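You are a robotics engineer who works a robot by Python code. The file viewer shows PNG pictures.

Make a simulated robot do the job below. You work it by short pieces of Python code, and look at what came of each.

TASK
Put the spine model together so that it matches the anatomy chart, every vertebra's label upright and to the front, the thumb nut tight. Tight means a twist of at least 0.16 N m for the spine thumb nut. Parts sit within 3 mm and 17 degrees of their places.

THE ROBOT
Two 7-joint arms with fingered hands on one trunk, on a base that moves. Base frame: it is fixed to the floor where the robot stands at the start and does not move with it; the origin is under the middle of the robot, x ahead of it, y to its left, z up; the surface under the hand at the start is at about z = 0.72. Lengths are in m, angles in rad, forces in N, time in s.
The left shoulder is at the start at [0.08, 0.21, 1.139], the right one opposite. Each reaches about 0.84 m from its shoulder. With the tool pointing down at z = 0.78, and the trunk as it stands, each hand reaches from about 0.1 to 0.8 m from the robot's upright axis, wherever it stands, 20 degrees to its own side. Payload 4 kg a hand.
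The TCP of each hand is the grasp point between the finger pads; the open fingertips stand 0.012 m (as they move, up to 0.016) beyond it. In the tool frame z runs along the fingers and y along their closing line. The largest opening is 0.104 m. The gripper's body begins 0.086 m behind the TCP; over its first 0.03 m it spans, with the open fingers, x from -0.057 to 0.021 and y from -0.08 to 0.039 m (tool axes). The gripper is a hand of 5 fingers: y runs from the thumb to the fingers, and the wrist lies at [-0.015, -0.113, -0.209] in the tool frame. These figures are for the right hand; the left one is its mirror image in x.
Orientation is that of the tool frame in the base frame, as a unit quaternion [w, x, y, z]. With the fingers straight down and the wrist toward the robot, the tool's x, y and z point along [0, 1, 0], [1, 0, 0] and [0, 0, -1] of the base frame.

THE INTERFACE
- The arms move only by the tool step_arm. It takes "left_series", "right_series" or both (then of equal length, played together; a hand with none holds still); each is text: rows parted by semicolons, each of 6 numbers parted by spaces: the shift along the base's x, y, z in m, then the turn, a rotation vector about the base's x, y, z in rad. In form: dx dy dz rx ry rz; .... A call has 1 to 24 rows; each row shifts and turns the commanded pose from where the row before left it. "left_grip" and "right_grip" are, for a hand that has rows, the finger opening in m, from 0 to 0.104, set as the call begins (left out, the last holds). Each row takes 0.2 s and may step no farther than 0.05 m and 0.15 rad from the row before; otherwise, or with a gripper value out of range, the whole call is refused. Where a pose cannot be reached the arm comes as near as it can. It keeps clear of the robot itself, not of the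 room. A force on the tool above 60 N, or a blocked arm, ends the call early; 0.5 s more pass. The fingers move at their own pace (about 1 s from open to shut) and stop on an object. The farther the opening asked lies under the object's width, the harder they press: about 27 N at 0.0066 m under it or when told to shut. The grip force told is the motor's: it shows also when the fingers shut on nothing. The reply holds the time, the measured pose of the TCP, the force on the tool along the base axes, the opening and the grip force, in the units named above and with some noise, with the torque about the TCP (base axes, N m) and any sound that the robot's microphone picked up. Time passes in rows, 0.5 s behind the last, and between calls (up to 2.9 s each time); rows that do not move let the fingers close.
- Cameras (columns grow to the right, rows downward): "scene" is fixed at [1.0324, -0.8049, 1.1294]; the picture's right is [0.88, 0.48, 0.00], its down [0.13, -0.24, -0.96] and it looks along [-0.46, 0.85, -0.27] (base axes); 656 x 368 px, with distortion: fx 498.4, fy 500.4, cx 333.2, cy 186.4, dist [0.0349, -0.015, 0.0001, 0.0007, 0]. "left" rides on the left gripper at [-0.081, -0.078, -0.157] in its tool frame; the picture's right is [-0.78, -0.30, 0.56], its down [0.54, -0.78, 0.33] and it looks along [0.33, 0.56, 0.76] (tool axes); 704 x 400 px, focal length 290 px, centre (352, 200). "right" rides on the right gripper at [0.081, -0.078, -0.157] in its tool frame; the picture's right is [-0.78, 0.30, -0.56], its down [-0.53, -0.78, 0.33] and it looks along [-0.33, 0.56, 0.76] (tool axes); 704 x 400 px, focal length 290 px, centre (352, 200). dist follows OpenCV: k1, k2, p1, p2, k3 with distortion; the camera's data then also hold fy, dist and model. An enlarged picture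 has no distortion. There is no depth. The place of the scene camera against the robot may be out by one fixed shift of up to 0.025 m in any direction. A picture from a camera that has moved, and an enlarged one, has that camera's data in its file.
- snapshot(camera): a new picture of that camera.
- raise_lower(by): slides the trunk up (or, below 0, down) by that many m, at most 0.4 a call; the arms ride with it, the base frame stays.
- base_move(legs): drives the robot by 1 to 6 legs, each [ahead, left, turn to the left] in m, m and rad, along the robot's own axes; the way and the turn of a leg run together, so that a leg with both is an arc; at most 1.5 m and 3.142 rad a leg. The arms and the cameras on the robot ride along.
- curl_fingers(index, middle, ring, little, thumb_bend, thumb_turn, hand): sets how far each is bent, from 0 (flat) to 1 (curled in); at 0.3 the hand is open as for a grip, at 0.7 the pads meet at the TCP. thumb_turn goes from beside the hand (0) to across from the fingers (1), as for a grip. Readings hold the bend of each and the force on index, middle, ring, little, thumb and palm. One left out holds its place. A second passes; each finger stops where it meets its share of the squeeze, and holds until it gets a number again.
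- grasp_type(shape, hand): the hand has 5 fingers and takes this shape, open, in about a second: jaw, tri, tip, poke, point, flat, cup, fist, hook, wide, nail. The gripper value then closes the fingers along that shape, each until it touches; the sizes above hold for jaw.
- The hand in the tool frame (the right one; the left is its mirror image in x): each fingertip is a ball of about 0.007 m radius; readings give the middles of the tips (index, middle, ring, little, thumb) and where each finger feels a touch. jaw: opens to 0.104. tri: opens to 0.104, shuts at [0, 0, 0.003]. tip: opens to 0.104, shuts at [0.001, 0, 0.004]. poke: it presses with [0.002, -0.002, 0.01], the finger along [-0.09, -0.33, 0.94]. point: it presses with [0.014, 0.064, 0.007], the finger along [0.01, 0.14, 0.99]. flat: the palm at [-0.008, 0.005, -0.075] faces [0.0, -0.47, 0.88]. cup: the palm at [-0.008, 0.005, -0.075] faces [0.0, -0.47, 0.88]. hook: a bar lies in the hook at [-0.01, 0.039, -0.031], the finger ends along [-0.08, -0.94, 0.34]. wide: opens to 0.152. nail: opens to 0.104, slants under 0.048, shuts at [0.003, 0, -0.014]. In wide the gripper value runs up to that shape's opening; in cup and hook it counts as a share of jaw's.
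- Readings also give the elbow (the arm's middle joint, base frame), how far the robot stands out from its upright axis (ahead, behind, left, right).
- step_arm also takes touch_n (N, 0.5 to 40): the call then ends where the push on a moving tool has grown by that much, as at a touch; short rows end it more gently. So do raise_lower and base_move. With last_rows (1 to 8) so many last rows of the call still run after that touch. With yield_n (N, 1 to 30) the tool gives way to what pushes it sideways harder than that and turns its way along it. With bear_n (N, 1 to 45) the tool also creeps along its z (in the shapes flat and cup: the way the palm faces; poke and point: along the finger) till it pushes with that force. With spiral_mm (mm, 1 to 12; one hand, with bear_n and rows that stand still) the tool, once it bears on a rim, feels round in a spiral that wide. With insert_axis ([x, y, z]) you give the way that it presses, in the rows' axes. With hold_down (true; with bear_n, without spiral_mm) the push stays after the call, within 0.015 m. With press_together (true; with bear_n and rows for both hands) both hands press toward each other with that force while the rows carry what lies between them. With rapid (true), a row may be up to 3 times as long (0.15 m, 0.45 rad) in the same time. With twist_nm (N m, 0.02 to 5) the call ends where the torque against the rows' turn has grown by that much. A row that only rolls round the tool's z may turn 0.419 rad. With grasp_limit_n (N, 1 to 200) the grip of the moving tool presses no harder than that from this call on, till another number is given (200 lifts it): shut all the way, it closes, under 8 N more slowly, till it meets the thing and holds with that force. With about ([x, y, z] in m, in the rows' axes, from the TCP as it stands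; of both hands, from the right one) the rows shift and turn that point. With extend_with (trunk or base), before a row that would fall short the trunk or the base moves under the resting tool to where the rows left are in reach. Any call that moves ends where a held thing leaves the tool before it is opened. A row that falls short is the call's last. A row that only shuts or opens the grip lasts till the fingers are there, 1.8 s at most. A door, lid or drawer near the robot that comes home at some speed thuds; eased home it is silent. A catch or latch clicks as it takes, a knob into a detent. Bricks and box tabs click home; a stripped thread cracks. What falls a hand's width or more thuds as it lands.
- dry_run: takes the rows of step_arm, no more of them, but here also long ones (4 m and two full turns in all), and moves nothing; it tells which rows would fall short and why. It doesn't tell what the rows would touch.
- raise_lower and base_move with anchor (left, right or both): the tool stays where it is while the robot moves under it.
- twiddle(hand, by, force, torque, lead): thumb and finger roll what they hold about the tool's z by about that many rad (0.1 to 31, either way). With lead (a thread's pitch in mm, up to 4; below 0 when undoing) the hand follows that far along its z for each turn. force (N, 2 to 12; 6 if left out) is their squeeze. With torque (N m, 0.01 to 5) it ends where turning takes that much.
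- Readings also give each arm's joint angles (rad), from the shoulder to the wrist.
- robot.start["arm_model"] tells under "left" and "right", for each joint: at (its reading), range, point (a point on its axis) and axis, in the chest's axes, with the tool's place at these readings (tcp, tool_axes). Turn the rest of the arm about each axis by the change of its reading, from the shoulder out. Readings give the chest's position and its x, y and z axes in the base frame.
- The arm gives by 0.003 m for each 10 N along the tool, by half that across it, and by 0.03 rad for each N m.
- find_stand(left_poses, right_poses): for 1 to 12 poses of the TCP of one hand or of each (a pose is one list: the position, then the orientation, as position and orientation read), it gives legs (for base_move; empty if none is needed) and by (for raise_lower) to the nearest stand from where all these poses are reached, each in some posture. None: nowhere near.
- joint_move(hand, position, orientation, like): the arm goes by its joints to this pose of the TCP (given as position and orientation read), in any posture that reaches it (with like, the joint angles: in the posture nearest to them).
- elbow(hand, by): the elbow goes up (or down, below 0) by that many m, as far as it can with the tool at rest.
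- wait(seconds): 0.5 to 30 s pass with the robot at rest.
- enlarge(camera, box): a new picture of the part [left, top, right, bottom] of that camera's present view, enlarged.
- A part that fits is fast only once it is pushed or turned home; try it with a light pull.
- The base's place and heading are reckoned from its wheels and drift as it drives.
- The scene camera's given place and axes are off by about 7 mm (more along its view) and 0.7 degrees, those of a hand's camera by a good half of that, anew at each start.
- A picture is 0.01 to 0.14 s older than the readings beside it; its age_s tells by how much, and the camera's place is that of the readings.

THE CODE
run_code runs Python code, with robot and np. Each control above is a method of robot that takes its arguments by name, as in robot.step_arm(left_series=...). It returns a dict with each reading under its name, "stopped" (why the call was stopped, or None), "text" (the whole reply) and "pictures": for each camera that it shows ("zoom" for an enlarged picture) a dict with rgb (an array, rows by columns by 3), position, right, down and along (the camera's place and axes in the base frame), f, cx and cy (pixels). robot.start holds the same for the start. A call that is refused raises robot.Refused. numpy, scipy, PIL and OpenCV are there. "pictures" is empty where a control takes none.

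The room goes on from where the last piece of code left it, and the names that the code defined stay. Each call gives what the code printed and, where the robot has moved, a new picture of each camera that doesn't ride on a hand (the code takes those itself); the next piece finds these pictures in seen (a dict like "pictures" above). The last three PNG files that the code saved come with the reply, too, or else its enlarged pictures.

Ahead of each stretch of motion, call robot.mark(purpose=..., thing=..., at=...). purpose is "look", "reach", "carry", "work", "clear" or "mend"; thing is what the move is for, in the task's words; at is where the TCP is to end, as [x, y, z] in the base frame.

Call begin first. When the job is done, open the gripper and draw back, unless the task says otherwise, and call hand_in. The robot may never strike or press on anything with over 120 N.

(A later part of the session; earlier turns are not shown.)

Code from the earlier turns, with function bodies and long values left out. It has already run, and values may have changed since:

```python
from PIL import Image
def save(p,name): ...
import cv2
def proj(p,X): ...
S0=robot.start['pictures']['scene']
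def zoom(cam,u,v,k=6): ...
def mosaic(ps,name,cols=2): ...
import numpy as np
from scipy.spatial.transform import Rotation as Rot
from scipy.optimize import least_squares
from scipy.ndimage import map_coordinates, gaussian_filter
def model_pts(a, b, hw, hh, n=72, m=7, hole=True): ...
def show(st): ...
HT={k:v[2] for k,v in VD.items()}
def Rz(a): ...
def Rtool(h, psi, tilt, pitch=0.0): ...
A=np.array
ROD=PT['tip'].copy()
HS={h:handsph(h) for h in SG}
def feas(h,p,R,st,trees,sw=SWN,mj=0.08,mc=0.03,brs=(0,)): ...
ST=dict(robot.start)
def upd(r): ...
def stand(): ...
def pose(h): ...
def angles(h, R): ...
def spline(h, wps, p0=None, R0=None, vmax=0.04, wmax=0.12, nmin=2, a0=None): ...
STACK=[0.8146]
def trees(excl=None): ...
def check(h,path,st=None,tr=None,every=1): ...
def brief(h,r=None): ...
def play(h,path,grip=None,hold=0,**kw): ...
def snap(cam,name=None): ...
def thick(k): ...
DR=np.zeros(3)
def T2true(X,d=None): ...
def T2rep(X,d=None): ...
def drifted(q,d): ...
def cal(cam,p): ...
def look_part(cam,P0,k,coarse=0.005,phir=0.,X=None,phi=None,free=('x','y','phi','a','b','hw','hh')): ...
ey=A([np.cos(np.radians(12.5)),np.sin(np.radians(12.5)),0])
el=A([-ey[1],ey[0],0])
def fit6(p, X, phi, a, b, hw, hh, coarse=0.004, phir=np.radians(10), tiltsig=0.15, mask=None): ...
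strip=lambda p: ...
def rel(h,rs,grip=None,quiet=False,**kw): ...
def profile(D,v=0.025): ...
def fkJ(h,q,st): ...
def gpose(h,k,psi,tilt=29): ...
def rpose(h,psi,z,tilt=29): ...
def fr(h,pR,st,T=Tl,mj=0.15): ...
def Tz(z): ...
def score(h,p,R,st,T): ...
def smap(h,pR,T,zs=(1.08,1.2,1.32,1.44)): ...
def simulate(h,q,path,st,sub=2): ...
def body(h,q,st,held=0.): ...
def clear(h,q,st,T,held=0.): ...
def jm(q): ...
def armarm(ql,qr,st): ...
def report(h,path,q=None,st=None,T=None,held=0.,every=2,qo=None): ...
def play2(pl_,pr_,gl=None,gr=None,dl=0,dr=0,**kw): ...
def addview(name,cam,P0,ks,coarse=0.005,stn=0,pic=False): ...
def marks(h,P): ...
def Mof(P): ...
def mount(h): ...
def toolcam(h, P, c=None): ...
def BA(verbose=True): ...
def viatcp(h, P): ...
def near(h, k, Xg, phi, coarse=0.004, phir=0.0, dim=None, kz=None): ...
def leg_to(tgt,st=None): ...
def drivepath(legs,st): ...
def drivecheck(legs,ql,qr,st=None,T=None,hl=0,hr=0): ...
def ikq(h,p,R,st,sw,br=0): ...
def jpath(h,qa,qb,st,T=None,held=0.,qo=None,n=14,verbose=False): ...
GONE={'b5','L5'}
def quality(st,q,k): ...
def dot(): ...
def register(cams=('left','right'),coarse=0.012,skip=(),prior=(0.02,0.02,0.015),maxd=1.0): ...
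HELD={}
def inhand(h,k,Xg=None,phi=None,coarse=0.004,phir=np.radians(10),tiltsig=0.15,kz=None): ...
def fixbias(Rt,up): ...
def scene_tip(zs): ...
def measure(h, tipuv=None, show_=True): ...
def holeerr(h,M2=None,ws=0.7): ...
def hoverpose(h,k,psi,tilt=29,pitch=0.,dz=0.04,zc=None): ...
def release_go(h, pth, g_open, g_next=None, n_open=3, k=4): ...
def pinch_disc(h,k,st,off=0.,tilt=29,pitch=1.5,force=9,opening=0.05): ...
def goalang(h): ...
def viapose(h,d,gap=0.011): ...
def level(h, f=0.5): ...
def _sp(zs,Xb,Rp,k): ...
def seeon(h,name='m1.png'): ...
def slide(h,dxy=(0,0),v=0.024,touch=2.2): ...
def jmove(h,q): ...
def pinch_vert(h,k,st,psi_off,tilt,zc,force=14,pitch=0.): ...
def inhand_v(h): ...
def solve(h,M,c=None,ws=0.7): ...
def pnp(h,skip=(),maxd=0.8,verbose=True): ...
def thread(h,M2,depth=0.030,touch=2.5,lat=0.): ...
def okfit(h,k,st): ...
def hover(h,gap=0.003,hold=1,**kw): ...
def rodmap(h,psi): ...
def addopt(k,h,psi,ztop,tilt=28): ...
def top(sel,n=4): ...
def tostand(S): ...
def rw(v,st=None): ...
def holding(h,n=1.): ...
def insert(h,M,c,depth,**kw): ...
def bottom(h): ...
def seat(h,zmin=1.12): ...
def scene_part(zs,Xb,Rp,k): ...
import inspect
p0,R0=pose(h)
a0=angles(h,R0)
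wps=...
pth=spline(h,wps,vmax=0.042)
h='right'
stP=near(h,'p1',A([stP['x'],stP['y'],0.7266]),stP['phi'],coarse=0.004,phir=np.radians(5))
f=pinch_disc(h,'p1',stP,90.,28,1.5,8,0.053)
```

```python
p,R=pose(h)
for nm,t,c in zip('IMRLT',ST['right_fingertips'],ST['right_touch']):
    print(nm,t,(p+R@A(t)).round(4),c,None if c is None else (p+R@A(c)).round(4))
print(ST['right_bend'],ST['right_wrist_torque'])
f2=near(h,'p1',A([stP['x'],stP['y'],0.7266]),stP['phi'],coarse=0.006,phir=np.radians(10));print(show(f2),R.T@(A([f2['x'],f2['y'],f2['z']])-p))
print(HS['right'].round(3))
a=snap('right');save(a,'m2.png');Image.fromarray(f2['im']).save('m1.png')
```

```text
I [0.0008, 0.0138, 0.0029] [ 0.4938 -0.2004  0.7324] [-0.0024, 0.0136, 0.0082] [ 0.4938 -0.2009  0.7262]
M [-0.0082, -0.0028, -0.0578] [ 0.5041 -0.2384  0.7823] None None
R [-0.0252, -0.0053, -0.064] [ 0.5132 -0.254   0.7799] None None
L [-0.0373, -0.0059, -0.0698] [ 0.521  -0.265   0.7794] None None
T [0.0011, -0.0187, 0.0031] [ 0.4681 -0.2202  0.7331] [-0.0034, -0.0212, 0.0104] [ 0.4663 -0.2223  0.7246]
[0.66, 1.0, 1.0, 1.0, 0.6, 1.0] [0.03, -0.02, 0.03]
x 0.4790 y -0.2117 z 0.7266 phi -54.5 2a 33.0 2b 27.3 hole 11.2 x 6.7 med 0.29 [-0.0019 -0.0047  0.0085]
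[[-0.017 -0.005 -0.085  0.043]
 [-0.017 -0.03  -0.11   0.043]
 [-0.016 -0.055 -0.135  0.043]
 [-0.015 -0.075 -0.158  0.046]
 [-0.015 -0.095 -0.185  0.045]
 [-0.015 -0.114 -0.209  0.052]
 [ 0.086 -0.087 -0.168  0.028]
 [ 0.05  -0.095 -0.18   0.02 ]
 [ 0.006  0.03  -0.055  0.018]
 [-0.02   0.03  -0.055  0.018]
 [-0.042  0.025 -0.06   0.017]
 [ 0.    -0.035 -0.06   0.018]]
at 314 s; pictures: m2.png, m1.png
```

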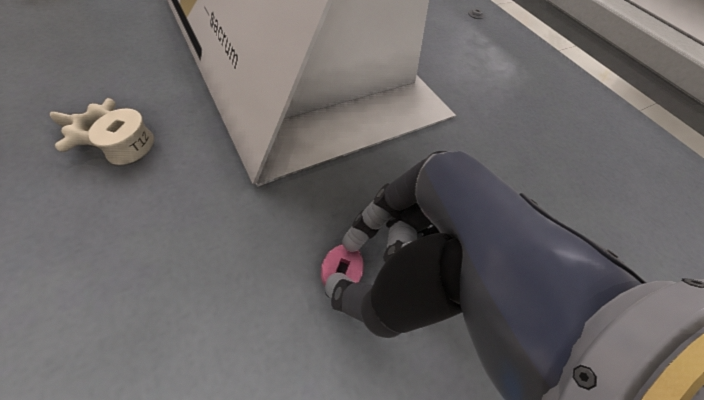

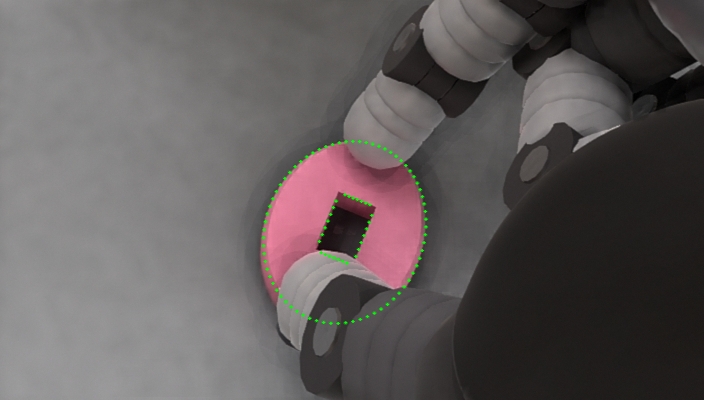

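```python
robot.mark(purpose='mend',thing='pink disc',at=[float(f2['x']),float(f2['y']),0.731])
r=rel(h,[[0,0,0.002],[0,0,0.001],[0,0,0]],grip=0.046,quiet=True)
f2=near(h,'p1',A([f2['x'],f2['y'],0.7266]),f2['phi'],coarse=0.004,phir=np.radians(5));print(show(f2))
p0,R0=pose(h);a0=angles(h,R0);ph=np.degrees(f2['phi'])+90;R=Rtool(h,ph,26.5,0)
M2_=A([0.0008,-0.001,0.0033]);tg=A([f2['x'],f2['y'],0.7196+0.0088])-R@M2_;print(tg,p0,a0,ph,R.T@(A([f2['x'],f2['y'],0.7266])-p0))
e=tg-p0;rv=Rot.from_matrix(R@R0.T).as_rotvec()
r=rel(h,[np.r_[e[0]*.7,e[1]*.7,0,rv*.7],np.r_[e[0]*.3,e[1]*.3,-0.001,rv*.3]]+[[0,0,-.0015]]*6,touch_n=2.5);print(ST[h+'_finger forces'],ST.get(h+'_touch'))
r=rel(h,[[0,0,0]]*3,bear_n=3);print(ST[h+'_finger forces'],ST.get(h+'_touch'),ST['right_fingertips'])
p,R=pose(h);f3=near(h,'p1',A([f2['x'],f2['y'],0.7266]),f2['phi'],coarse=0.003,phir=np.radians(5));print(show(f3),R.T@(A([f3['x'],f3['y'],f3['z']])-p));save(f3['p'],'m1.png')
```

```text
x 0.4802 y -0.2110 z 0.7266 phi -55.4 2a 32.7 2b 27.4 hole 11.0 x 6.8 med 0.28
[ 0.4822 -0.2123  0.731 ] [ 0.4839 -0.2099  0.7363] [38.1709 27.753   1.4204] 34.579128003343875 [-0.0033 -0.0037  0.0092]
right t 316.2 p [ 0.4826 -0.2117  0.7332] ang [34.5 26.8 -0. ] F [0.8, 0.7, 0.0] w 0.0464 gf 0.0 sw 66 q [1.269, 0.923, -1.319, 0.478, 1.77, -1.463, -1.431] zc 1.2233 stop stopped in row 6 (right hand): the force on the tool changed by as much as was asked; the commanded pose now lies on the row's line, as far along as the tool got
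[0.0, 0.0, 0.1, 0.0, 0.0, 0.0] [[-0.0024, 0.0136, 0.0082], None, None, None, [-0.0034, -0.0212, 0.0104]]
right t 317.2 p [ 0.4826 -0.2116  0.7328] ang [34.4 26.7 -0. ] F [0.8, -1.0, 4.3] w 0.0464 gf 0.1 sw 67 q [1.267, 0.923, -1.319, 0.476, 1.77, -1.461, -1.431] zc 1.2233 stop None
[0.0, 0.0, 0.0, 0.1, 3.6, 0.0] [None, None, None, None, [-0.0053, -0.0343, 0.0107]] [[-0.0004, 0.0297, 0.0037], [-0.0088, -0.0041, -0.0467], [-0.0244, -0.0067, -0.056], [-0.0363, -0.0083, -0.062], [0.0002, -0.0314, 0.0032]]
x 0.4800 y -0.2105 z 0.7266 phi -55.6 2a 32.6 2b 27.2 hole 11.0 x 6.8 med 0.28 [-0.0006 -0.0015  0.0066]
at 317 s; pictures: scene, m1.png
```

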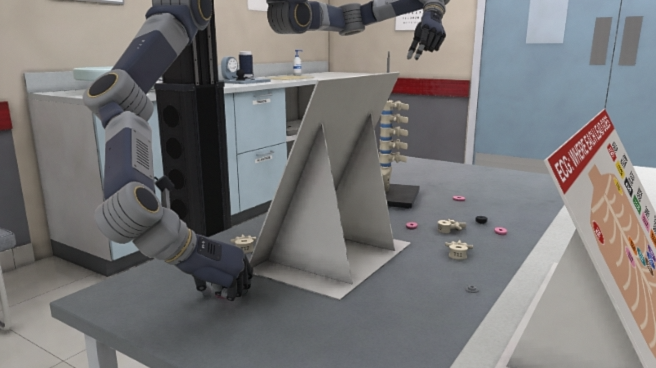

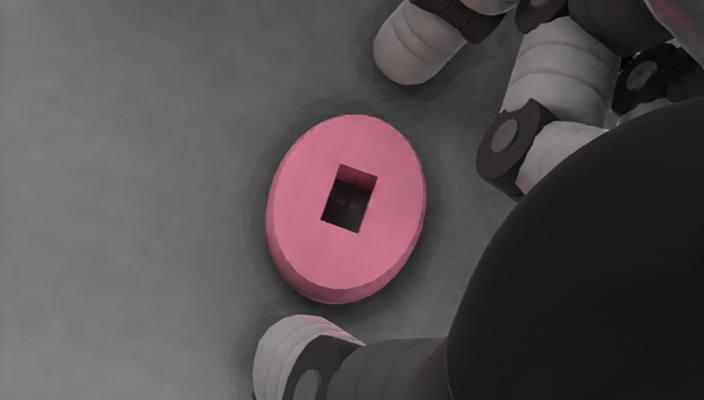

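```python
rv=Rot.from_matrix(Rtool(h,34.4,26.7,0.5)@Rtool(h,34.4,26.7,0).T).as_rotvec()
r=rel(h,[np.r_[0,0,0,rv]]+[[0,0,0]]*5,grip=0.0,grasp_limit_n=4,bear_n=3);print(ST[h+'_finger forces'],ST.get(h+'_touch'),ST['right_fingertips'])
p,R=pose(h);f=inhand(h,'p1',A([f3['x'],f3['y'],0.7266]),f3['phi']);mosaic([np.asarray(f['z']['rgb']),f['im']],'m1.png')
```

```text
right t 318.9 p [ 0.4816 -0.2108  0.7327] ang [34.5 26.8  0.4] F [0.5, 0.0, 4.0] w 0.0288 gf 3.7 sw 67 q [1.267, 0.922, -1.321, 0.482, 1.765, -1.459, -1.424] zc 1.2233 stop None
[5.7, 0.0, 0.1, 0.1, 3.8, 0.1] [[-0.0027, 0.019, 0.0077], None, None, None, [-0.0002, -0.0189, 0.0058]] [[0.0, 0.0201, 0.0041], [-0.0083, -0.003, -0.0534], [-0.0247, -0.0071, -0.0605], [-0.0367, -0.0072, -0.0663], [-0.0003, -0.024, 0.0031]]
top [ 0.4763 -0.212   0.7346] phi -54.2 tilt x -1.1 y 6.0 med 0.28 n 142
in tool [ 0.0026 -0.005  -0.0008]
at 319 s; pictures: scene, m1.png
```

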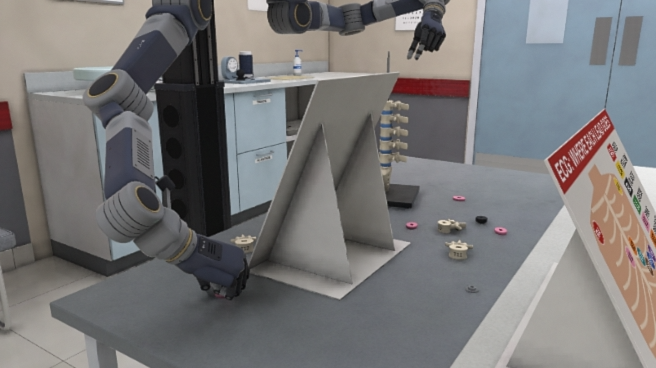

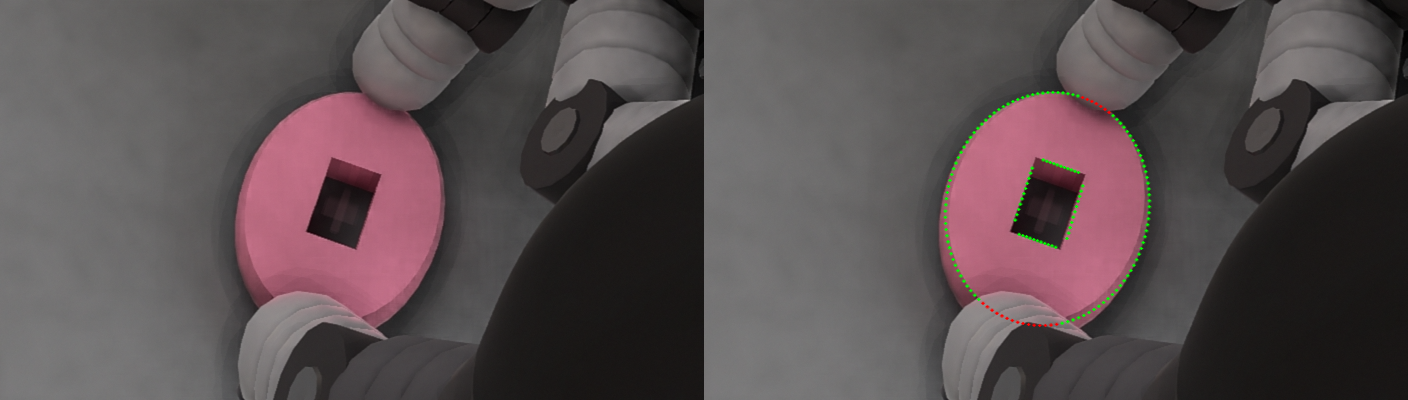

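```python
robot.mark(purpose='carry',thing='pink disc',at=[float(x) for x in T2rep(A([ROD[0],ROD[1],STACK[0]+0.013]))])
r=rel(h,[[0,0,0.002],[0,0,0.004],[0,0,0.006],[0,0,0.008]]);print(ST[h+'_finger forces'],ST.get(h+'_touch'),ST['right_fingertips'])
p,R=pose(h);X=p+R@A([-0.0006,-0.002,0.0064]);v=proj(viatcp(h,snap(h)),X)[0];zh=zoom(h,v[0],v[1],5);u=proj(cal('scene',S0),T2true(X))[0];zs=zoom('scene',u[0],u[1],6)
mosaic([np.asarray(zh['rgb']),np.asarray(zs['rgb'])],'m1.png')
```

```text
right t 320.2 p [ 0.4814 -0.2106  0.7404] ang [34.3 26.7  0.4] F [0.1, 0.6, 0.0] w 0.0137 gf 0.0 sw 66 q [1.299, 0.923, -1.321, 0.539, 1.745, -1.466, -1.386] zc 1.2233 stop stopped in row 4 (right hand): the held thing left the tool; the commanded pose is now the measured one
[0.0, 0.2, 0.0, 0.0, 0.0, 0.0] [[-0.0027, 0.019, 0.0077], None, None, None, [-0.0002, -0.0189, 0.0058]] [[0.0008, 0.0136, 0.0031], [-0.0083, -0.0035, -0.0476], [-0.0257, -0.0069, -0.056], [-0.0354, -0.0084, -0.0619], [0.0001, -0.0151, 0.0026]]
at 320 s; pictures: scene, m1.png
```

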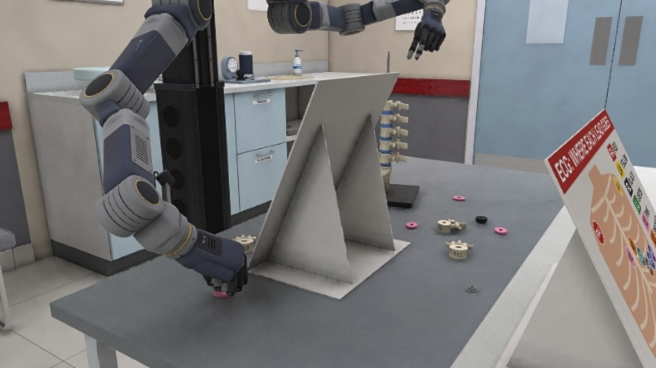

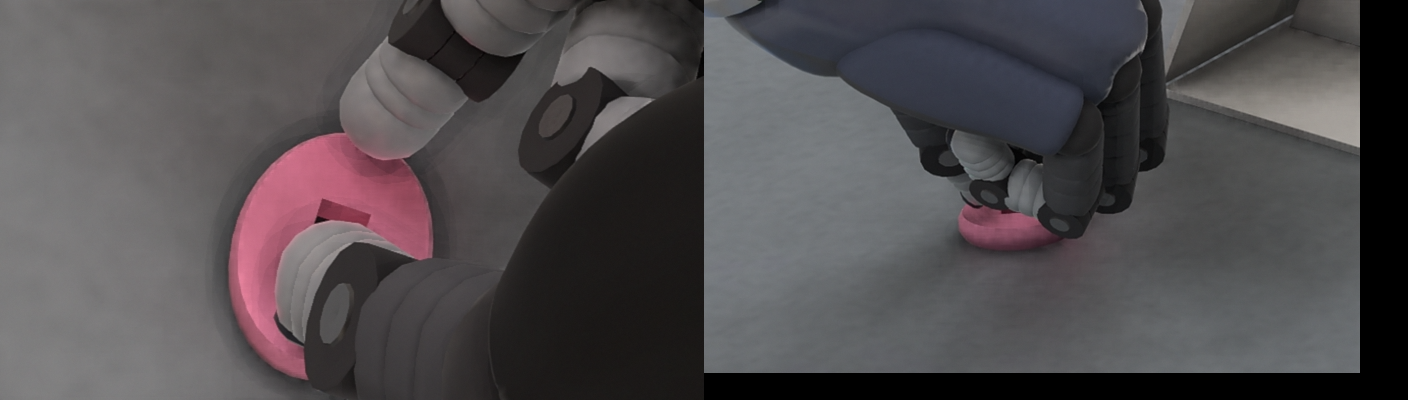

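```python
robot.mark(purpose='mend',thing='pink disc',at=[0.481,-0.211,0.752])
r=rel(h,[[0,0,0.007],[0,0,0.007]],quiet=True)
r=upd(robot.grasp_type(shape='nail',hand='right'));print(ST['right_width'],ST['right_fingertips'],ST['right_bend'])
r=rel(h,[[0,0,0]],grip=0.044);print(ST['right_width'],ST['right_fingertips'],ST['right_bend'])
p,R=pose(h);X=p;v=proj(viatcp(h,snap(h)),X)[0];zh=zoom(h,v[0],v[1],2.5);u=proj(cal('scene',S0),T2true(X))[0];zs=zoom('scene',u[0],u[1],6)
mosaic([np.asarray(zh['rgb']),np.asarray(zs['rgb'])],'m1.png')
```

```text
0.0949 [[-0.0006, 0.052, 0.0043], [-0.0087, -0.0039, -0.0481], [-0.0257, -0.0057, -0.0578], [-0.0353, -0.0082, -0.0621], [-0.0007, -0.0565, 0.0015]] [0.34, 0.93, 0.96, 0.97, 0.34, 0.99]
right t 324.5 p [ 0.4819 -0.2116  0.7544] ang [34.3 26.7  0.4] F [0.2, 0.7, -0.4] w 0.0439 gf 0.1 sw 65 q [1.332, 0.932, -1.321, 0.604, 1.733, -1.484, -1.344] zc 1.2233 stop None
0.0439 [[0.0009, 0.0286, -0.0135], [-0.0091, -0.0034, -0.0468], [-0.0251, -0.0069, -0.0553], [-0.0353, -0.0082, -0.0621], [0.0009, -0.0295, -0.0147]] [0.62, 0.93, 0.95, 0.96, 0.41, 1.0]
at 325 s; pictures: scene, m1.png
```

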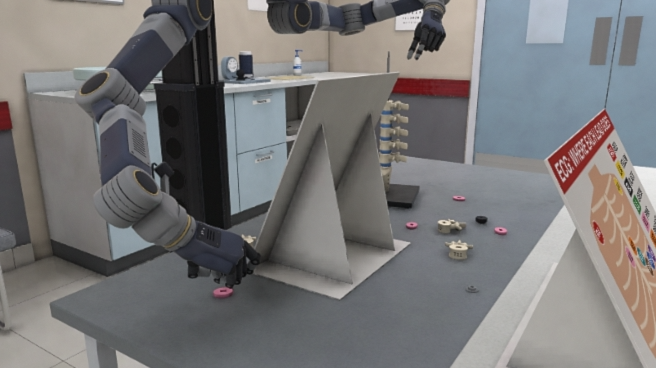

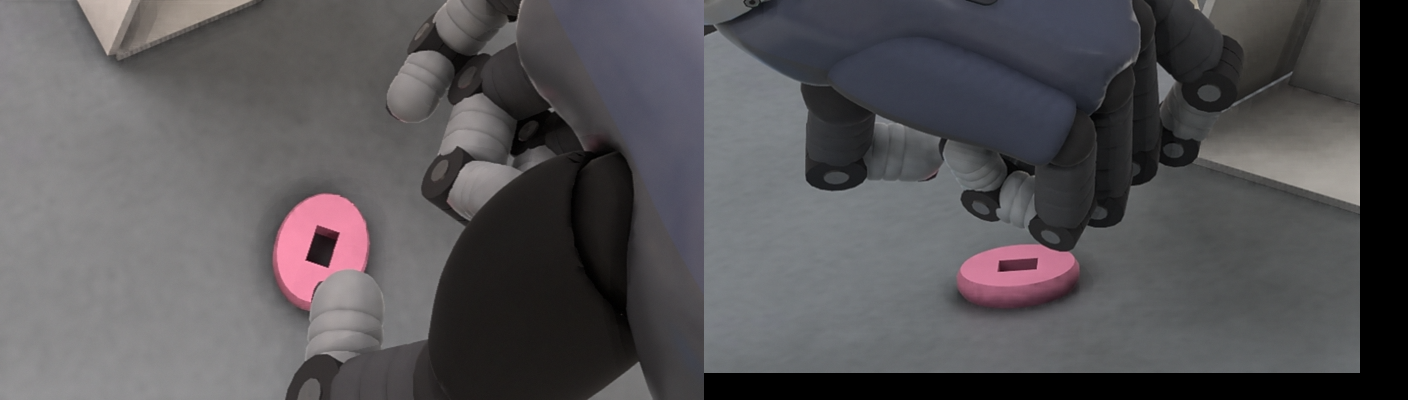

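```python
f2=near(h,'p1',A([f3['x'],f3['y'],0.7266]),f3['phi'],coarse=0.006,phir=np.radians(10));print(show(f2))
MIDN=A([0.001,-0.0005,-0.014])
p0,R0=pose(h);ph=np.degrees(f2['phi'])+90;R=Rtool(h,ph,4,0.5);tg=A([f2['x'],f2['y'],0.7196+0.0075])-R@MIDN;print(tg,p0)
pth=spline(h,[(tg+[0,0,0.022],(ph,6,0.5)),(tg+[0,0,0.005],(ph,4,0.5))],vmax=0.02);Q=report(h,pth,every=1)
s0=stand();T=trees()
for z in (1.25,1.3,1.35,1.4):
    print(z,feas(h,T2rep(ROD)+[0,0,0.0],Rtool(h,101,4),(*s0[:3],z),T,mj=0.15),feas(h,T2rep(ROD)+[0,0,-0.07],Rtool(h,101,4),(*s0[:3],z-0.05),T,mj=0.15))
```

```text
x 0.4761 y -0.2116 z 0.7266 phi -53.3 2a 32.6 2b 27.1 hole 10.9 x 6.8 med 0.28
[ 0.4764 -0.2114  0.7131] [ 0.4819 -0.2116  0.7544]
 0 [ 0.481 -0.212  0.754] [35. 24.  0.] sw   64 clr [0.158 0.077 0.074 0.614] jm 0.49 (1) err 0.000 aa 0.27
 1 [ 0.48  -0.211  0.753] [35. 19.  0.] sw   63 clr [0.163 0.072 0.073 0.614] jm 0.41 (1) err 0.000 aa 0.27
 2 [ 0.478 -0.211  0.749] [36. 13.  0.] sw   61 clr [0.164 0.067 0.071 0.612] jm 0.32 (1) err 0.000 aa 0.27
 3 [ 0.477 -0.211  0.739] [37.  8.  0.] sw   59 clr [0.16  0.063 0.069 0.609] jm 0.24 (1) err 0.000 aa 0.27
 4 [ 0.476 -0.211  0.726] [37.  5.  0.] sw   58 clr [0.149 0.061 0.07  0.608] jm 0.22 (1) err 0.000 aa 0.27
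 5 [ 0.476 -0.211  0.718] [37.  4.  0.] sw   57 clr [0.142 0.061 0.071 0.608] jm 0.22 (1) err 0.000 aa 0.27
rows 6 min clr arm,hand,fing-chart,fing-rod [0.142 0.061 0.069 0.608] jm 0.22 aa 0.27 end sw 57 [ 1.65  0.76 -1.43  1.01  1.48 -1.18 -1.45]
1.25 [20, 30, 40, 50, 60, 70, 80, 90, 100, 110, 120] [10, 20, 30, 40, 50, 60, 70, 80, 90, 100, 110, 120]
1.3 [0, 10, 20, 30, 40, 50, 60, 70, 80, 90, 100, 110, 120] [0, 10, 20, 30, 40, 50, 60, 70, 80, 90, 100, 110, 120]
1.35 [-20, -10, 0, 10, 20, 30, 40, 50, 60, 70, 80, 90, 100, 110, 120] [-30, -20, -10, 0, 10, 20, 30, 40, 50, 60, 70, 80, 90, 100, 110, 120]
1.4 [-30, -20, -10, 0, 10, 20, 30, 40, 50, 60, 70, 80, 90, 100, 110, 120] [-30, -20, -10, 0, 10, 20, 30, 40, 50, 60, 70, 80, 90, 100, 110, 120]
at 325 s; pictures: 712_zoom.png
```

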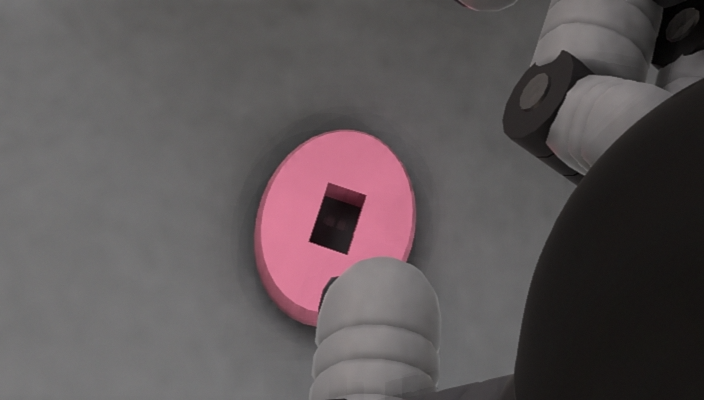

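```python
pth=spline(h,[(tg+[0,0,0.024],(ph,6,0.5)),(tg+[0,0,0.010],(ph,4,0.5))],vmax=0.02)
r=play(h,pth)
p,R=pose(h);f3=near(h,'p1',A([f2['x'],f2['y'],0.7266]),f2['phi'],coarse=0.004,phir=np.radians(5));print(show(f3))
tt=A(ST['right_fingertips']);mid=p+R@((tt[0]+tt[4])/2);e=A([f3['x'],f3['y'],0])-mid*[1,1,0];print('off mm',e*1e3,'tips z',mid[2]-0.7196)
if np.linalg.norm(e)<0.004:
    e=e*(np.linalg.norm(e)>0.0012)
    r=rel(h,[[e[0],e[1],-.003],[0,0,-.003]]+[[0,0,-.002]]*5,touch_n=2.5)
    r=rel(h,[[0,0,0]]*3,bear_n=3);print(ST[h+'_finger forces'],ST.get(h+'_touch'),ST['right_fingertips'])
    p,R=pose(h);f3=near(h,'p1',A([f3['x'],f3['y'],0.7266]),f3['phi'],coarse=0.003,phir=np.radians(5));print(show(f3),R.T@(A([f3['x'],f3['y'],f3['z']])-p))
u=proj(cal('scene',S0),T2true(A([f3['x'],f3['y'],0.735])))[0];mosaic([np.asarray(f3['p']['rgb']),np.asarray(zoom('scene',u[0],u[1],6)['rgb'])],'m1.png')
```

```text
right t 326.2 p [ 0.4767 -0.2105  0.7232] ang [37.   3.8  0.5] F [-0.4, 0.7, 0.1] w 0.0443 gf 0.1 sw 59 q [1.663, 0.775, -1.468, 1.051, 1.491, -1.168, -1.422] zc 1.2238 stop None
x 0.4764 y -0.2114 z 0.7266 phi -53.2 2a 32.7 2b 25.9 hole 11.0 x 6.9 med 0.18
off mm [-0.0293 -0.6225  0.    ] tips z 0.017732052933212006
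right t 327.9 p [ 0.4779 -0.2104  0.7139] ang [36.9  3.8  0.4] F [0.6, -0.5, 1.7] w 0.0438 gf 0.0 sw 59 q [1.644, 0.761, -1.457, 1.011, 1.492, -1.155, -1.452] zc 1.2238 stop stopped in row 6 (right hand): the force on the tool changed by as much as was asked; the commanded pose now lies on the row's line, as far along as the tool got
right t 328.7 p [ 0.4774 -0.2102  0.7144] ang [36.9  3.8  0.4] F [0.6, -0.4, 2.9] w 0.0437 gf 0.0 sw 58 q [1.648, 0.761, -1.457, 1.016, 1.491, -1.157, -1.45] zc 1.2238 stop None
[3.0, 0.1, 0.0, 0.0, 0.1, 0.0] [[0.005, 0.0259, -0.0059], None, None, None, None] [[0.0009, 0.0286, -0.0135], [-0.0091, -0.0034, -0.0468], [-0.0251, -0.0069, -0.0553], [-0.0353, -0.0082, -0.0621], [0.0009, -0.0295, -0.0147]]
x 0.4773 y -0.2110 z 0.7266 phi -53.7 2a 33.0 2b 26.0 hole 11.1 x 7.0 med 0.17 [ 0.0002 -0.0006 -0.0122]
at 329 s; pictures: scene, m1.png
```

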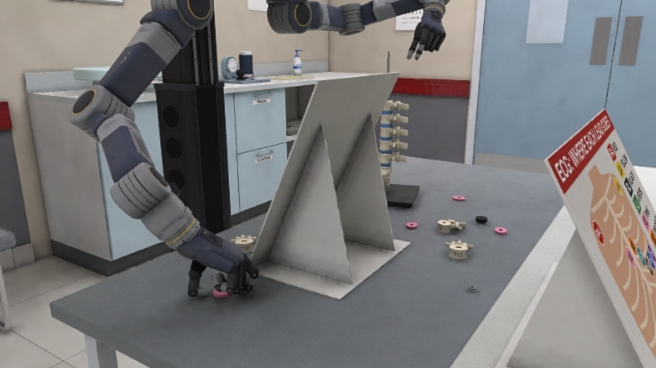

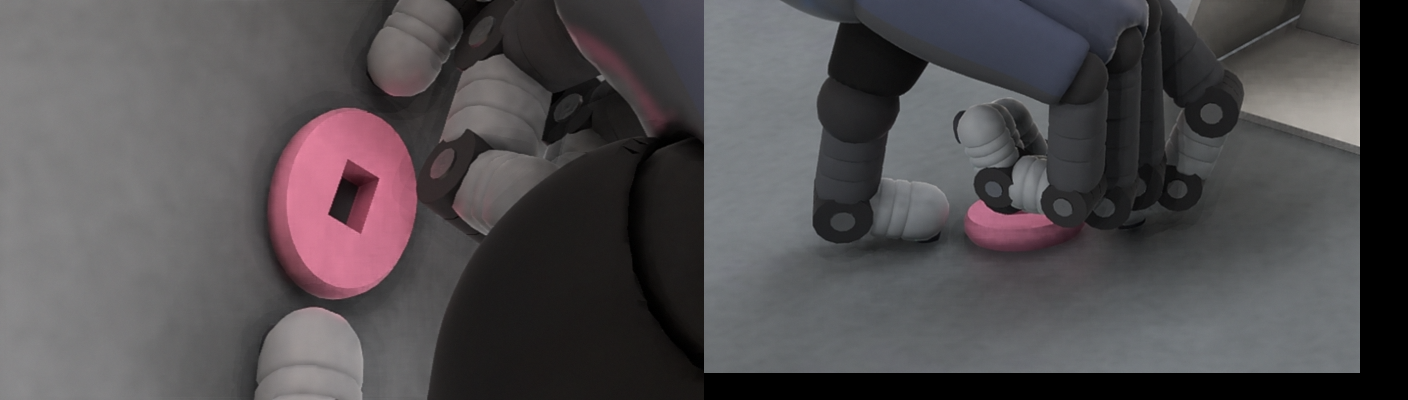

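```python
rv=Rot.from_matrix(Rtool(h,36.9,3.8,-1.3)@Rtool(h,36.9,3.8,0.4).T).as_rotvec()
r=rel(h,[np.r_[0,0,0,rv]]+[[0,0,0]]*2,bear_n=3,about=[0,0,0.012]);print(ST[h+'_finger forces'],ST.get(h+'_touch'),ST['right_fingertips'])
r=rel(h,[[0,0,0]]*5,grip=0.0,grasp_limit_n=5,bear_n=3);print(ST[h+'_finger forces'],ST.get(h+'_touch'),ST['right_fingertips'])
p,R=pose(h);f3=near(h,'p1',A([f3['x'],f3['y'],0.7266]),f3['phi'],coarse=0.003,phir=np.radians(10));print(show(f3),R.T@(A([f3['x'],f3['y'],f3['z']])-p))
mosaic([np.asarray(f3['p']['rgb']),np.asarray(zoom('scene',u[0],u[1],6)['rgb'])],'m1.png')
```

```text
right t 329.8 p [ 0.4767 -0.2101  0.7137] ang [36.9  4.1 -0.8] F [-0.6, -0.6, 4.3] w 0.0448 gf 0.1 sw 58 q [1.646, 0.757, -1.443, 0.995, 1.513, -1.168, -1.48] zc 1.2238 stop None
[0.1, 0.0, 0.0, 0.0, 3.5, 0.0] [None, None, None, None, [-0.0019, -0.0244, -0.0072]] [[0.0012, 0.0298, -0.0147], [-0.0091, -0.0034, -0.0468], [-0.0251, -0.0069, -0.0553], [-0.0353, -0.0082, -0.0621], [0.0009, -0.0295, -0.0147]]
right t 332.2 p [ 0.4762 -0.2111  0.7139] ang [36.8  4.2 -0.9] F [-0.2, -0.7, 3.6] w 0.03 gf 4.5 sw 58 q [1.648, 0.754, -1.443, 0.995, 1.511, -1.166, -1.48] zc 1.2238 stop None
[4.8, 0.0, 0.0, 0.0, 7.2, 0.0] [[0.0015, 0.0166, -0.0139], None, None, None, [0.0014, -0.0209, -0.0127]] [[0.0025, 0.0212, -0.0138], [-0.0091, -0.0027, -0.0573], [-0.025, -0.0063, -0.0643], [-0.0358, -0.0066, -0.0694], [0.0015, -0.0233, -0.0152]]
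x 0.4756 y -0.2117 z 0.7266 phi -53.9 2a 33.5 2b 26.1 hole 11.2 x 7.0 med 0.21 [ 0.0008 -0.0007 -0.0127]
at 332 s; pictures: scene, m1.png
```

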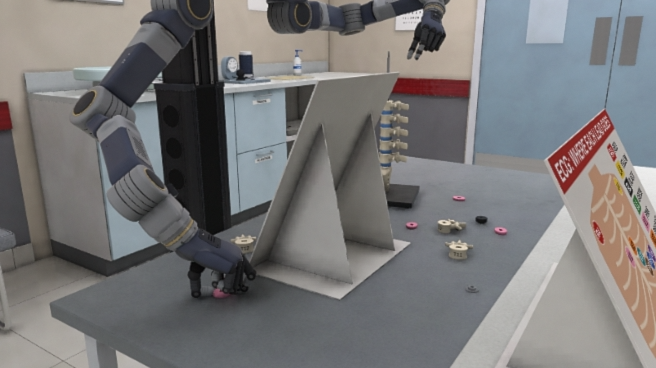

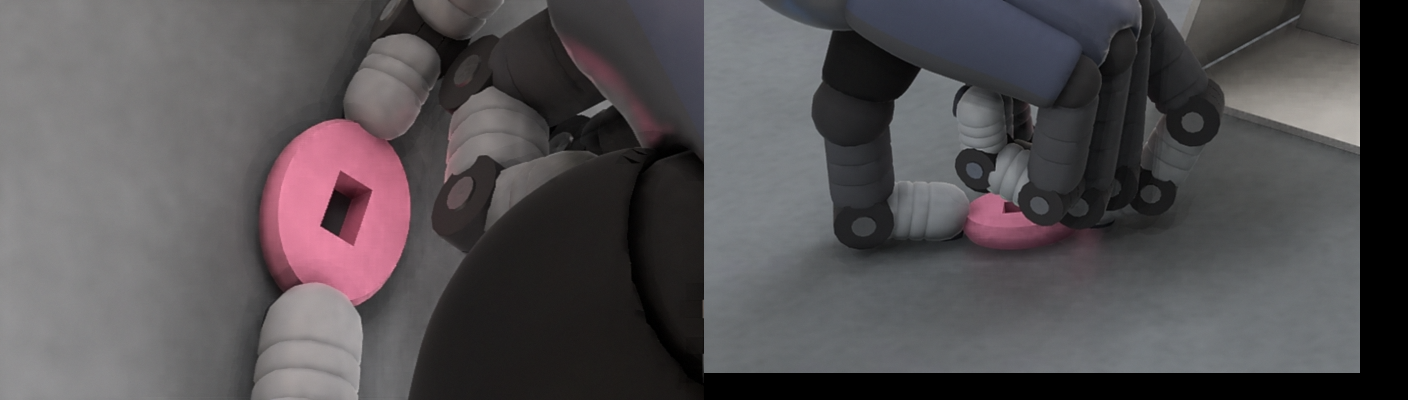

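```python
robot.mark(purpose='carry',thing='pink disc',at=[float(x) for x in T2rep(A([ROD[0],ROD[1],1.055]))])
r=rel(h,[[0,0,0.004],[0,0,0.008],[0,0,0.008],[0,0,0.008]]);print(ST[h+'_finger forces'],ST.get(h+'_touch'),ST['right_fingertips'])
p,R=pose(h);X=p+R@A([0.0008,-0.0007,-0.0137]);f=inhand(h,'p1',X,f3['phi'],coarse=0.003);GONE.add('p1')
u=proj(cal('scene',S0),T2true(X))[0];mosaic([f['im'],np.asarray(zoom('scene',u[0],u[1],6)['rgb'])],'m1.png')
```

```text
right t 333.5 p [ 0.4764 -0.2113  0.7399] ang [36.8  4.1 -1. ] F [0.2, 0.5, -0.5] w 0.0295 gf 5.0 sw 57 q [1.686, 0.777, -1.442, 1.091, 1.494, -1.21, -1.408] zc 1.2238 stop None
[4.5, 0.0, 0.1, 0.1, 4.3, 0.0] [[0.0019, 0.016, -0.0134], None, None, None, [0.0029, -0.0176, -0.0131]] [[0.0025, 0.0212, -0.0138], [-0.0091, -0.0027, -0.0573], [-0.025, -0.0063, -0.0643], [-0.0358, -0.0066, -0.0694], [0.0015, -0.0233, -0.0152]]
top [ 0.4719 -0.2117  0.7571] phi -54.4 tilt x 3.6 y 0.7 med 0.30 n 143
in tool [ 0.0036 -0.0035 -0.0171]
at 333 s; pictures: scene, m1.png
```

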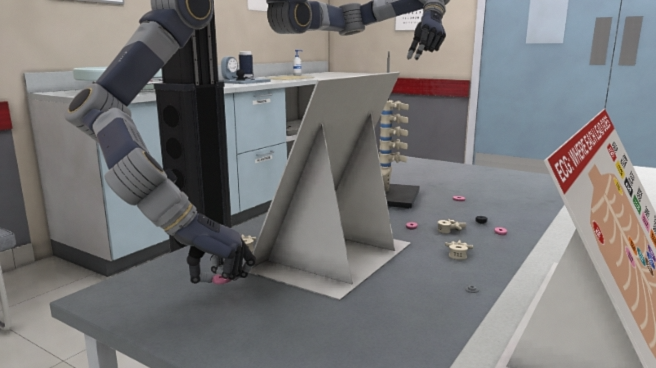

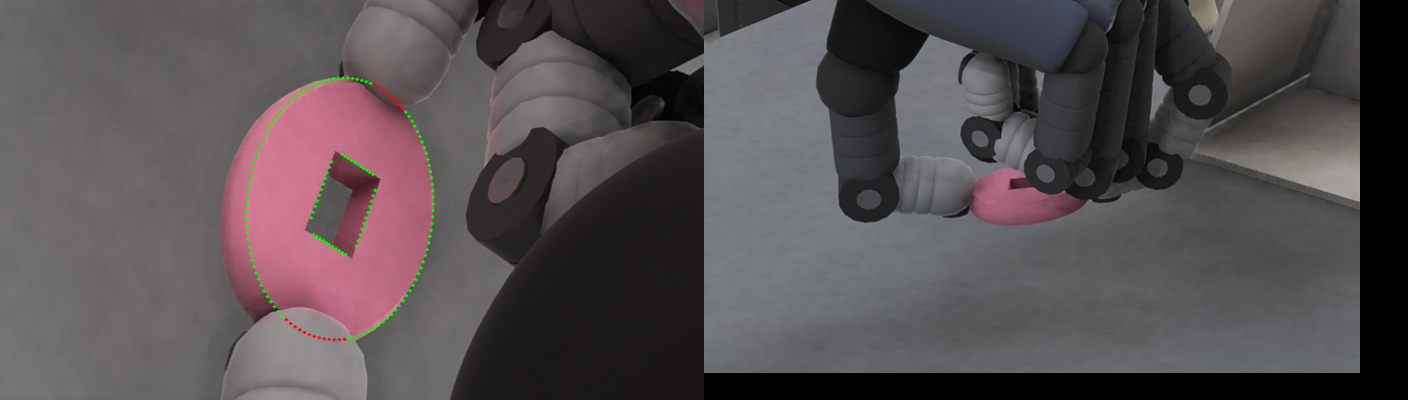

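```python
def discpts(a,b,T,dl):
    th=np.linspace(0,2*np.pi,96,endpoint=False);out=[]
    for s in np.linspace(0,1,7):
        d=dl*np.sin(np.pi*s);out.append(np.stack([(b+d)*np.cos(th),(a+d)*np.sin(th),np.full(96,-T*s)],1))
    return np.vstack(out)
def pinkmask(img,up=3,thr=0.17):
    g=cv2.resize(cv2.GaussianBlur(np.asarray(img).astype(np.float32),(0,0),0.7),None,fx=up,fy=up,interpolation=cv2.INTER_CUBIC)
    c=(g[...,0]-g[...,1])/(g[...,0]+g[...,1]+10);return c>thr
PK=dict(a=0.01635,b=0.01295,T=0.007,dl=0.00075)
def fitpink(p,X,Rp,zsig=0.002,tsig=0.12,shape=False,quiet=False):
    img=np.asarray(p['rgb']);H,W=img.shape[:2];m=pinkmask(img).astype(np.uint8);m=cv2.morphologyEx(m,cv2.MORPH_OPEN,np.ones((9,9),np.uint8))
    n,lab,stt,cen=cv2.connectedComponentsWithStats(m);c0=proj(p,X)[0]*3
    i=1+np.argmin(np.linalg.norm(cen[1:]-c0,axis=1)+1e6*(stt[1:,4]<0.3*stt[1:,4].max()));ys,xs=np.nonzero(lab==i)
    hull=(cv2.convexHull(np.stack([xs,ys],1).astype(np.int32))[:,0]+0.5)/3
    an=np.linspace(0,2*np.pi,90,endpoint=False);Nn=np.stack([np.cos(an),np.sin(an)],1);hm=(hull@Nn.T).max(0)+0.1
    g=np.log(gaussian_filter(img.astype(float),(1.,1.,0))+25)
    P,N,K=model_pts(PK['a'],PK['b'],.0055,.00347,n=8,m=11);P,N=P[K==1],N[K==1]
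    def W3(v,Q): return Q@(Rot.from_rotvec(v[3:6]).as_matrix()@Rp).T+v[:3]
    def sh(v): return discpts(*(v[6:8] if shape else (PK['a'],PK['b'])),PK['T'],v[8] if shape else PK['dl'])
    z3=lambda Q:np.c_[Q,np.zeros(len(Q))]
    v=np.r_[X,0,0,0,[PK['a'],PK['b'],PK['dl']] if shape else []];D0=sh(v)
    def sil(v):
        r=hm-(proj(p,W3(v,sh(v)))@Nn.T).max(0);return r
    xs_=[.001]*3+[.05]*3+([.001]*3 if shape else [])
    pri=lambda v:np.r_[(v[2]-X[2])/zsig,v[3:5]/tsig,v[5]/0.3]
    v=least_squares(lambda v:np.r_[sil(v),pri(v)*3,(v[6:]-[PK['a'],PK['b'],PK['dl']])/1e-5 if shape else []],v,loss='cauchy',f_scale=3,x_scale=xs_).x
    for rg in (0.0012,0.0008,0.0005,0.0004):
        offs=np.linspace(-rg,rg,41);uv=proj(p,W3(v,z3((P[:,None]+offs[None,:,None]*N[:,None]).reshape(-1,2)))).reshape(len(P),41,2)
        s=np.stack([map_coordinates(g[...,c],[uv[...,1]-.5,uv[...,0]-.5],order=1,mode='nearest') for c in range(3)],-1)
        mag=np.linalg.norm(np.gradient(s,axis=1),axis=-1)*np.exp(-0.5*(offs/rg/0.9)**2);i=mag[:,1:-1].argmax(1)+1;tuv=uv[np.arange(len(P)),i]
        Tn=np.stack([-N[:,1],N[:,0]],1);ta=proj(p,W3(v,z3(P+Tn*1e-4)))-proj(p,W3(v,z3(P)));ni=np.stack([ta[:,1],-ta[:,0]],1);ni/=np.linalg.norm(ni,axis=1)[:,None]
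        r=least_squares(lambda v:np.r_[sil(v),((proj(p,W3(v,z3(P)))-tuv)*ni).sum(1),pri(v)],v,loss='cauchy',f_scale=0.7,x_scale=xs_);v=r.x
    o=img.copy();U=proj(p,W3(v,sh(v)))
    for q in np.vstack([U[(U@Nn.T).argmax(0)],proj(p,W3(v,z3(P))),U[:96:3]]): cv2.circle(o,(int(q[0]*16-8),int(q[1]*16-8)),14,(0,255,0),-1,cv2.LINE_AA,4)
    Rm=Rot.from_rotvec(v[3:6]).as_matrix()@Rp;phi=np.arctan2(Rm[1,0],Rm[0,0])
    if not quiet: print('top',v[:3],'phi %.1f'%np.degrees(phi),'normal deg',np.degrees(Rm[:2,2]).round(1),'med sil %.2f hole %.2f'%(np.median(np.abs(r.fun[:90])),np.median(np.abs(r.fun[90:-4]))),(v[6:]*1e3).round(2))
    return dict(X=v[:3],R=Rm,phi=phi,im=o,x=v[0],y=v[1],z=v[2])
g1=fitpink(viatcp(h,f['z']),X,Rz(f3['phi']))
Image.fromarray(g1['im']).save('m1.png');print(R.T@(g1['X']-p))
```

```text
top [ 0.4744 -0.2119  0.7535] phi -52.0 normal deg [-2.3 -2.4] med sil 0.56 hole 0.47 []
[ 0.0017 -0.0017 -0.0136]
at 333 s; pictures: m1.png
```

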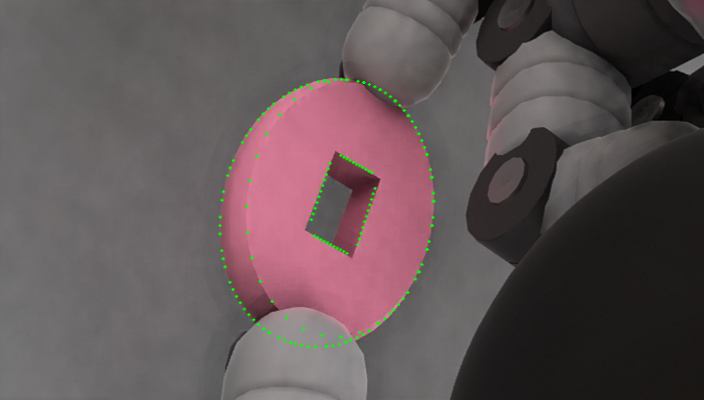

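```python
res=[]
for s_ in (stP,f2):
    g=fitpink(viatcp_cached(s_['p']) if False else dict(s_['p'],**{}) ,None,None) if False else None
```

```text
at 333 s; pictures: none, as the robot has not moved
```

```python
res=[]
for s_ in (stP,f2):
    g=fitpink(cal('right',s_['p']),T2true(A([s_['x'],s_['y'],0.7266])),Rz(s_['phi']+DR[2]),zsig=0.0001,tsig=0.002,shape=True);res.append(g['im'])
mosaic(res,'m1.png')
def inhand_p(h,k,X=None,Rp=None,kz=5,**kw):
    p,R=pose(h)
    if X is None: X=p+R@HELD[h]['t'];Rp=R@HELD[h]['R']
    uv=proj(viatcp(h,snap(h)),X)[0];z=zoom(h,uv[0],uv[1],kz);g=fitpink(viatcp(h,z),X,Rp,**kw);g['z']=z
    HELD[h]=dict(k=k,t=R.T@(g['X']-p),R=R.T@g['R']);print('in tool',HELD[h]['t']);return g
g1=inhand_p(h,'p1',X,Rz(f3['phi']));level(h,0.4)
vp,va=viapose(h,0.028*ey);print(vp,va)
p0,R0=pose(h);s0=stand()
for by in (0.06,0.12):
    st1=(*s0[:3],s0[3]+by);p1=p0+[0,0,by]
    wps=[(A([0.475,-0.19,0.92]),(39,4,-1)),(A([0.50,-0.08,1.04]),(48,4,-1)),(A([0.53,0.15,1.125]),(72,4,-1)),(vp+[0,-0.08,0.005],(va[0]-6,va[1],va[2])),(vp,va)]
    pth=spline(h,wps,p0=p1,R0=R0,vmax=0.045);print(by);Q=report(h,pth,st=st1,held=0.02,every=3)
```

```text
top [ 0.4962 -0.198   0.7266] phi -50.7 normal deg [ 0. -0.] med sil 0.20 hole 0.12 [16.63 13.08  0.88]
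top [ 0.489  -0.2019  0.7266] phi -52.2 normal deg [-0. -0.] med sil 0.20 hole 0.15 [16.5  12.78  1.17]
top [ 0.4744 -0.2119  0.7536] phi -52.0 normal deg [-2.3 -2.4] med sil 0.53 hole 0.46 []
in tool [ 0.0017 -0.0017 -0.0136]
[0.5382 0.4688 1.1291] [-80.0443   3.8776   0.3096]
0.06
 0 [ 0.476 -0.211  0.82 ] [37.  4. -1.] sw   57 clr [0.233 0.066 0.064 0.609] jm 0.16 (1) err 0.000 aa 0.27
 3 [ 0.476 -0.181  0.941] [40.  4. -1.] sw   54 clr [0.257 0.077 0.065 0.582] jm 0.11 (1) err 0.000 aa 0.27
 6 [ 0.498 -0.088  1.035] [47.  4. -1.] sw   51 clr [0.232 0.065 0.068 0.49 ] jm 0.29 (1) err 0.000 aa 0.27
 9 [0.517 0.032 1.092] [61.  4. -1.] sw   54 clr [0.216 0.08  0.079 0.381] jm 0.44 (6) err 0.000 aa 0.27
12 [0.53  0.161 1.126] [72.  4. -1.] sw   59 clr [0.209 0.102 0.095 0.269] jm 0.53 (6) err 0.000 aa 0.27
15 [0.534 0.221 1.129] [52.  4. -1.] sw   65 clr [0.191 0.107 0.1   0.22 ] jm 0.64 (6) err 0.000 aa 0.25
18 [0.535 0.241 1.131] [31.  4. -1.] sw   71 clr [0.177 0.112 0.106 0.213] jm 0.54 (6) err 0.000 aa 0.20
21 [0.536 0.255 1.132] [11.  4. -0.] sw   76 clr [0.17  0.119 0.115 0.201] jm 0.32 (6) err 0.000 aa 0.18
24 [0.537 0.267 1.132] [-10.   4.  -0.] sw   87 clr [0.195 0.128 0.115 0.19 ] jm 0.17 (6) err 0.000 aa 0.18
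27 [0.537 0.279 1.133] [-30.   4.  -0.] sw  101 clr [0.247 0.137 0.119 0.167] jm 0.13 (6) err 0.000 aa 0.15
30 [0.538 0.294 1.134] [-51.   4.   0.] sw  110 clr [0.232 0.148 0.128 0.141] jm 0.09 (6) err 0.000 aa 0.14
33 [0.538 0.321 1.134] [-72.   4.   0.] sw  117 clr [0.203 0.123 0.149 0.11 ] jm 0.04 (6) err 0.000 aa 0.15
36 [0.538 0.413 1.133] [-85.   4.   0.] sw  126 clr [0.177 0.06  0.222 0.031] jm -0.05 (6) err 0.000 aa 0.09
38 [0.538 0.469 1.129] [-80.   4.   0.] sw  -46 clr [0.18  0.06  0.27  0.015] jm -0.18 (4) err 0.015 aa 0.04
rows 39 min clr arm,hand,fing-chart,fing-rod [0.17  0.051 0.063 0.015] jm -0.18 aa 0.04 end sw -46 [-1.21  1.57 -2.34 -0.35  1.71 -2.13  2.14]
0.12
 0 [ 0.475 -0.206  0.879] [37.  4. -1.] sw   57 clr [0.25  0.075 0.067 0.609] jm 0.15 (1) err 0.000 aa 0.27
 3 [ 0.484 -0.144  0.985] [43.  4. -1.] sw   53 clr [0.251 0.068 0.064 0.544] jm 0.12 (1) err 0.000 aa 0.27
 6 [ 0.507 -0.039  1.062] [52.  4. -1.] sw   51 clr [0.227 0.07  0.073 0.444] jm 0.35 (1) err 0.000 aa 0.27
 9 [0.524 0.085 1.11 ] [67.  4. -1.] sw   54 clr [0.221 0.09  0.086 0.335] jm 0.53 (6) err 0.000 aa 0.27
12 [0.532 0.199 1.128] [64.  4. -1.] sw   58 clr [0.225 0.104 0.096 0.235] jm 0.65 (6) err 0.000 aa 0.27
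15 [0.534 0.231 1.13 ] [44.  4. -1.] sw   60 clr [0.204 0.109 0.102 0.216] jm 0.64 (6) err 0.000 aa 0.23
18 [0.535 0.247 1.131] [23.  4. -1.] sw   61 clr [0.182 0.114 0.11  0.209] jm 0.45 (6) err 0.000 aa 0.19
21 [0.536 0.259 1.132] [ 3.  4. -0.] sw   64 clr [0.166 0.123 0.115 0.197] jm 0.21 (6) err 0.000 aa 0.18
24 [0.537 0.271 1.133] [-17.   4.  -0.] sw   73 clr [0.175 0.131 0.116 0.183] jm 0.03 (6) err 0.000 aa 0.16
27 [0.537 0.284 1.133] [-38.   4.  -0.] sw   86 clr [0.214 0.141 0.121 0.158] jm -0.02 (6) err 0.000 aa 0.14
30 [0.538 0.302 1.134] [-58.   4.   0.] sw  102 clr [0.22  0.143 0.134 0.131] jm 0.04 (6) err 0.000 aa 0.14
33 [0.538 0.337 1.134] [-79.   4.   0.] sw  116 clr [0.196 0.109 0.162 0.094] jm 0.08 (6) err 0.000 aa 0.12
36 [0.538 0.449 1.13 ] [-82.   4.   0.] sw  128 clr [0.181 0.051 0.251 0.015] jm 0.03 (6) err 0.000 aa 0.03
37 [0.538 0.469 1.129] [-80.   4.   0.] sw  127 clr [0.2   0.07  0.257 0.037] jm 0.03 (6) err 0.030 aa 0.04
rows 38 min clr arm,hand,fing-chart,fing-rod [0.166 0.051 0.063 0.015] jm -0.02 aa 0.03 end sw 127 [-0.97  1.65 -2.21  0.16  1.79 -1.98  2.53]
at 333 s; pictures: m1.png
```

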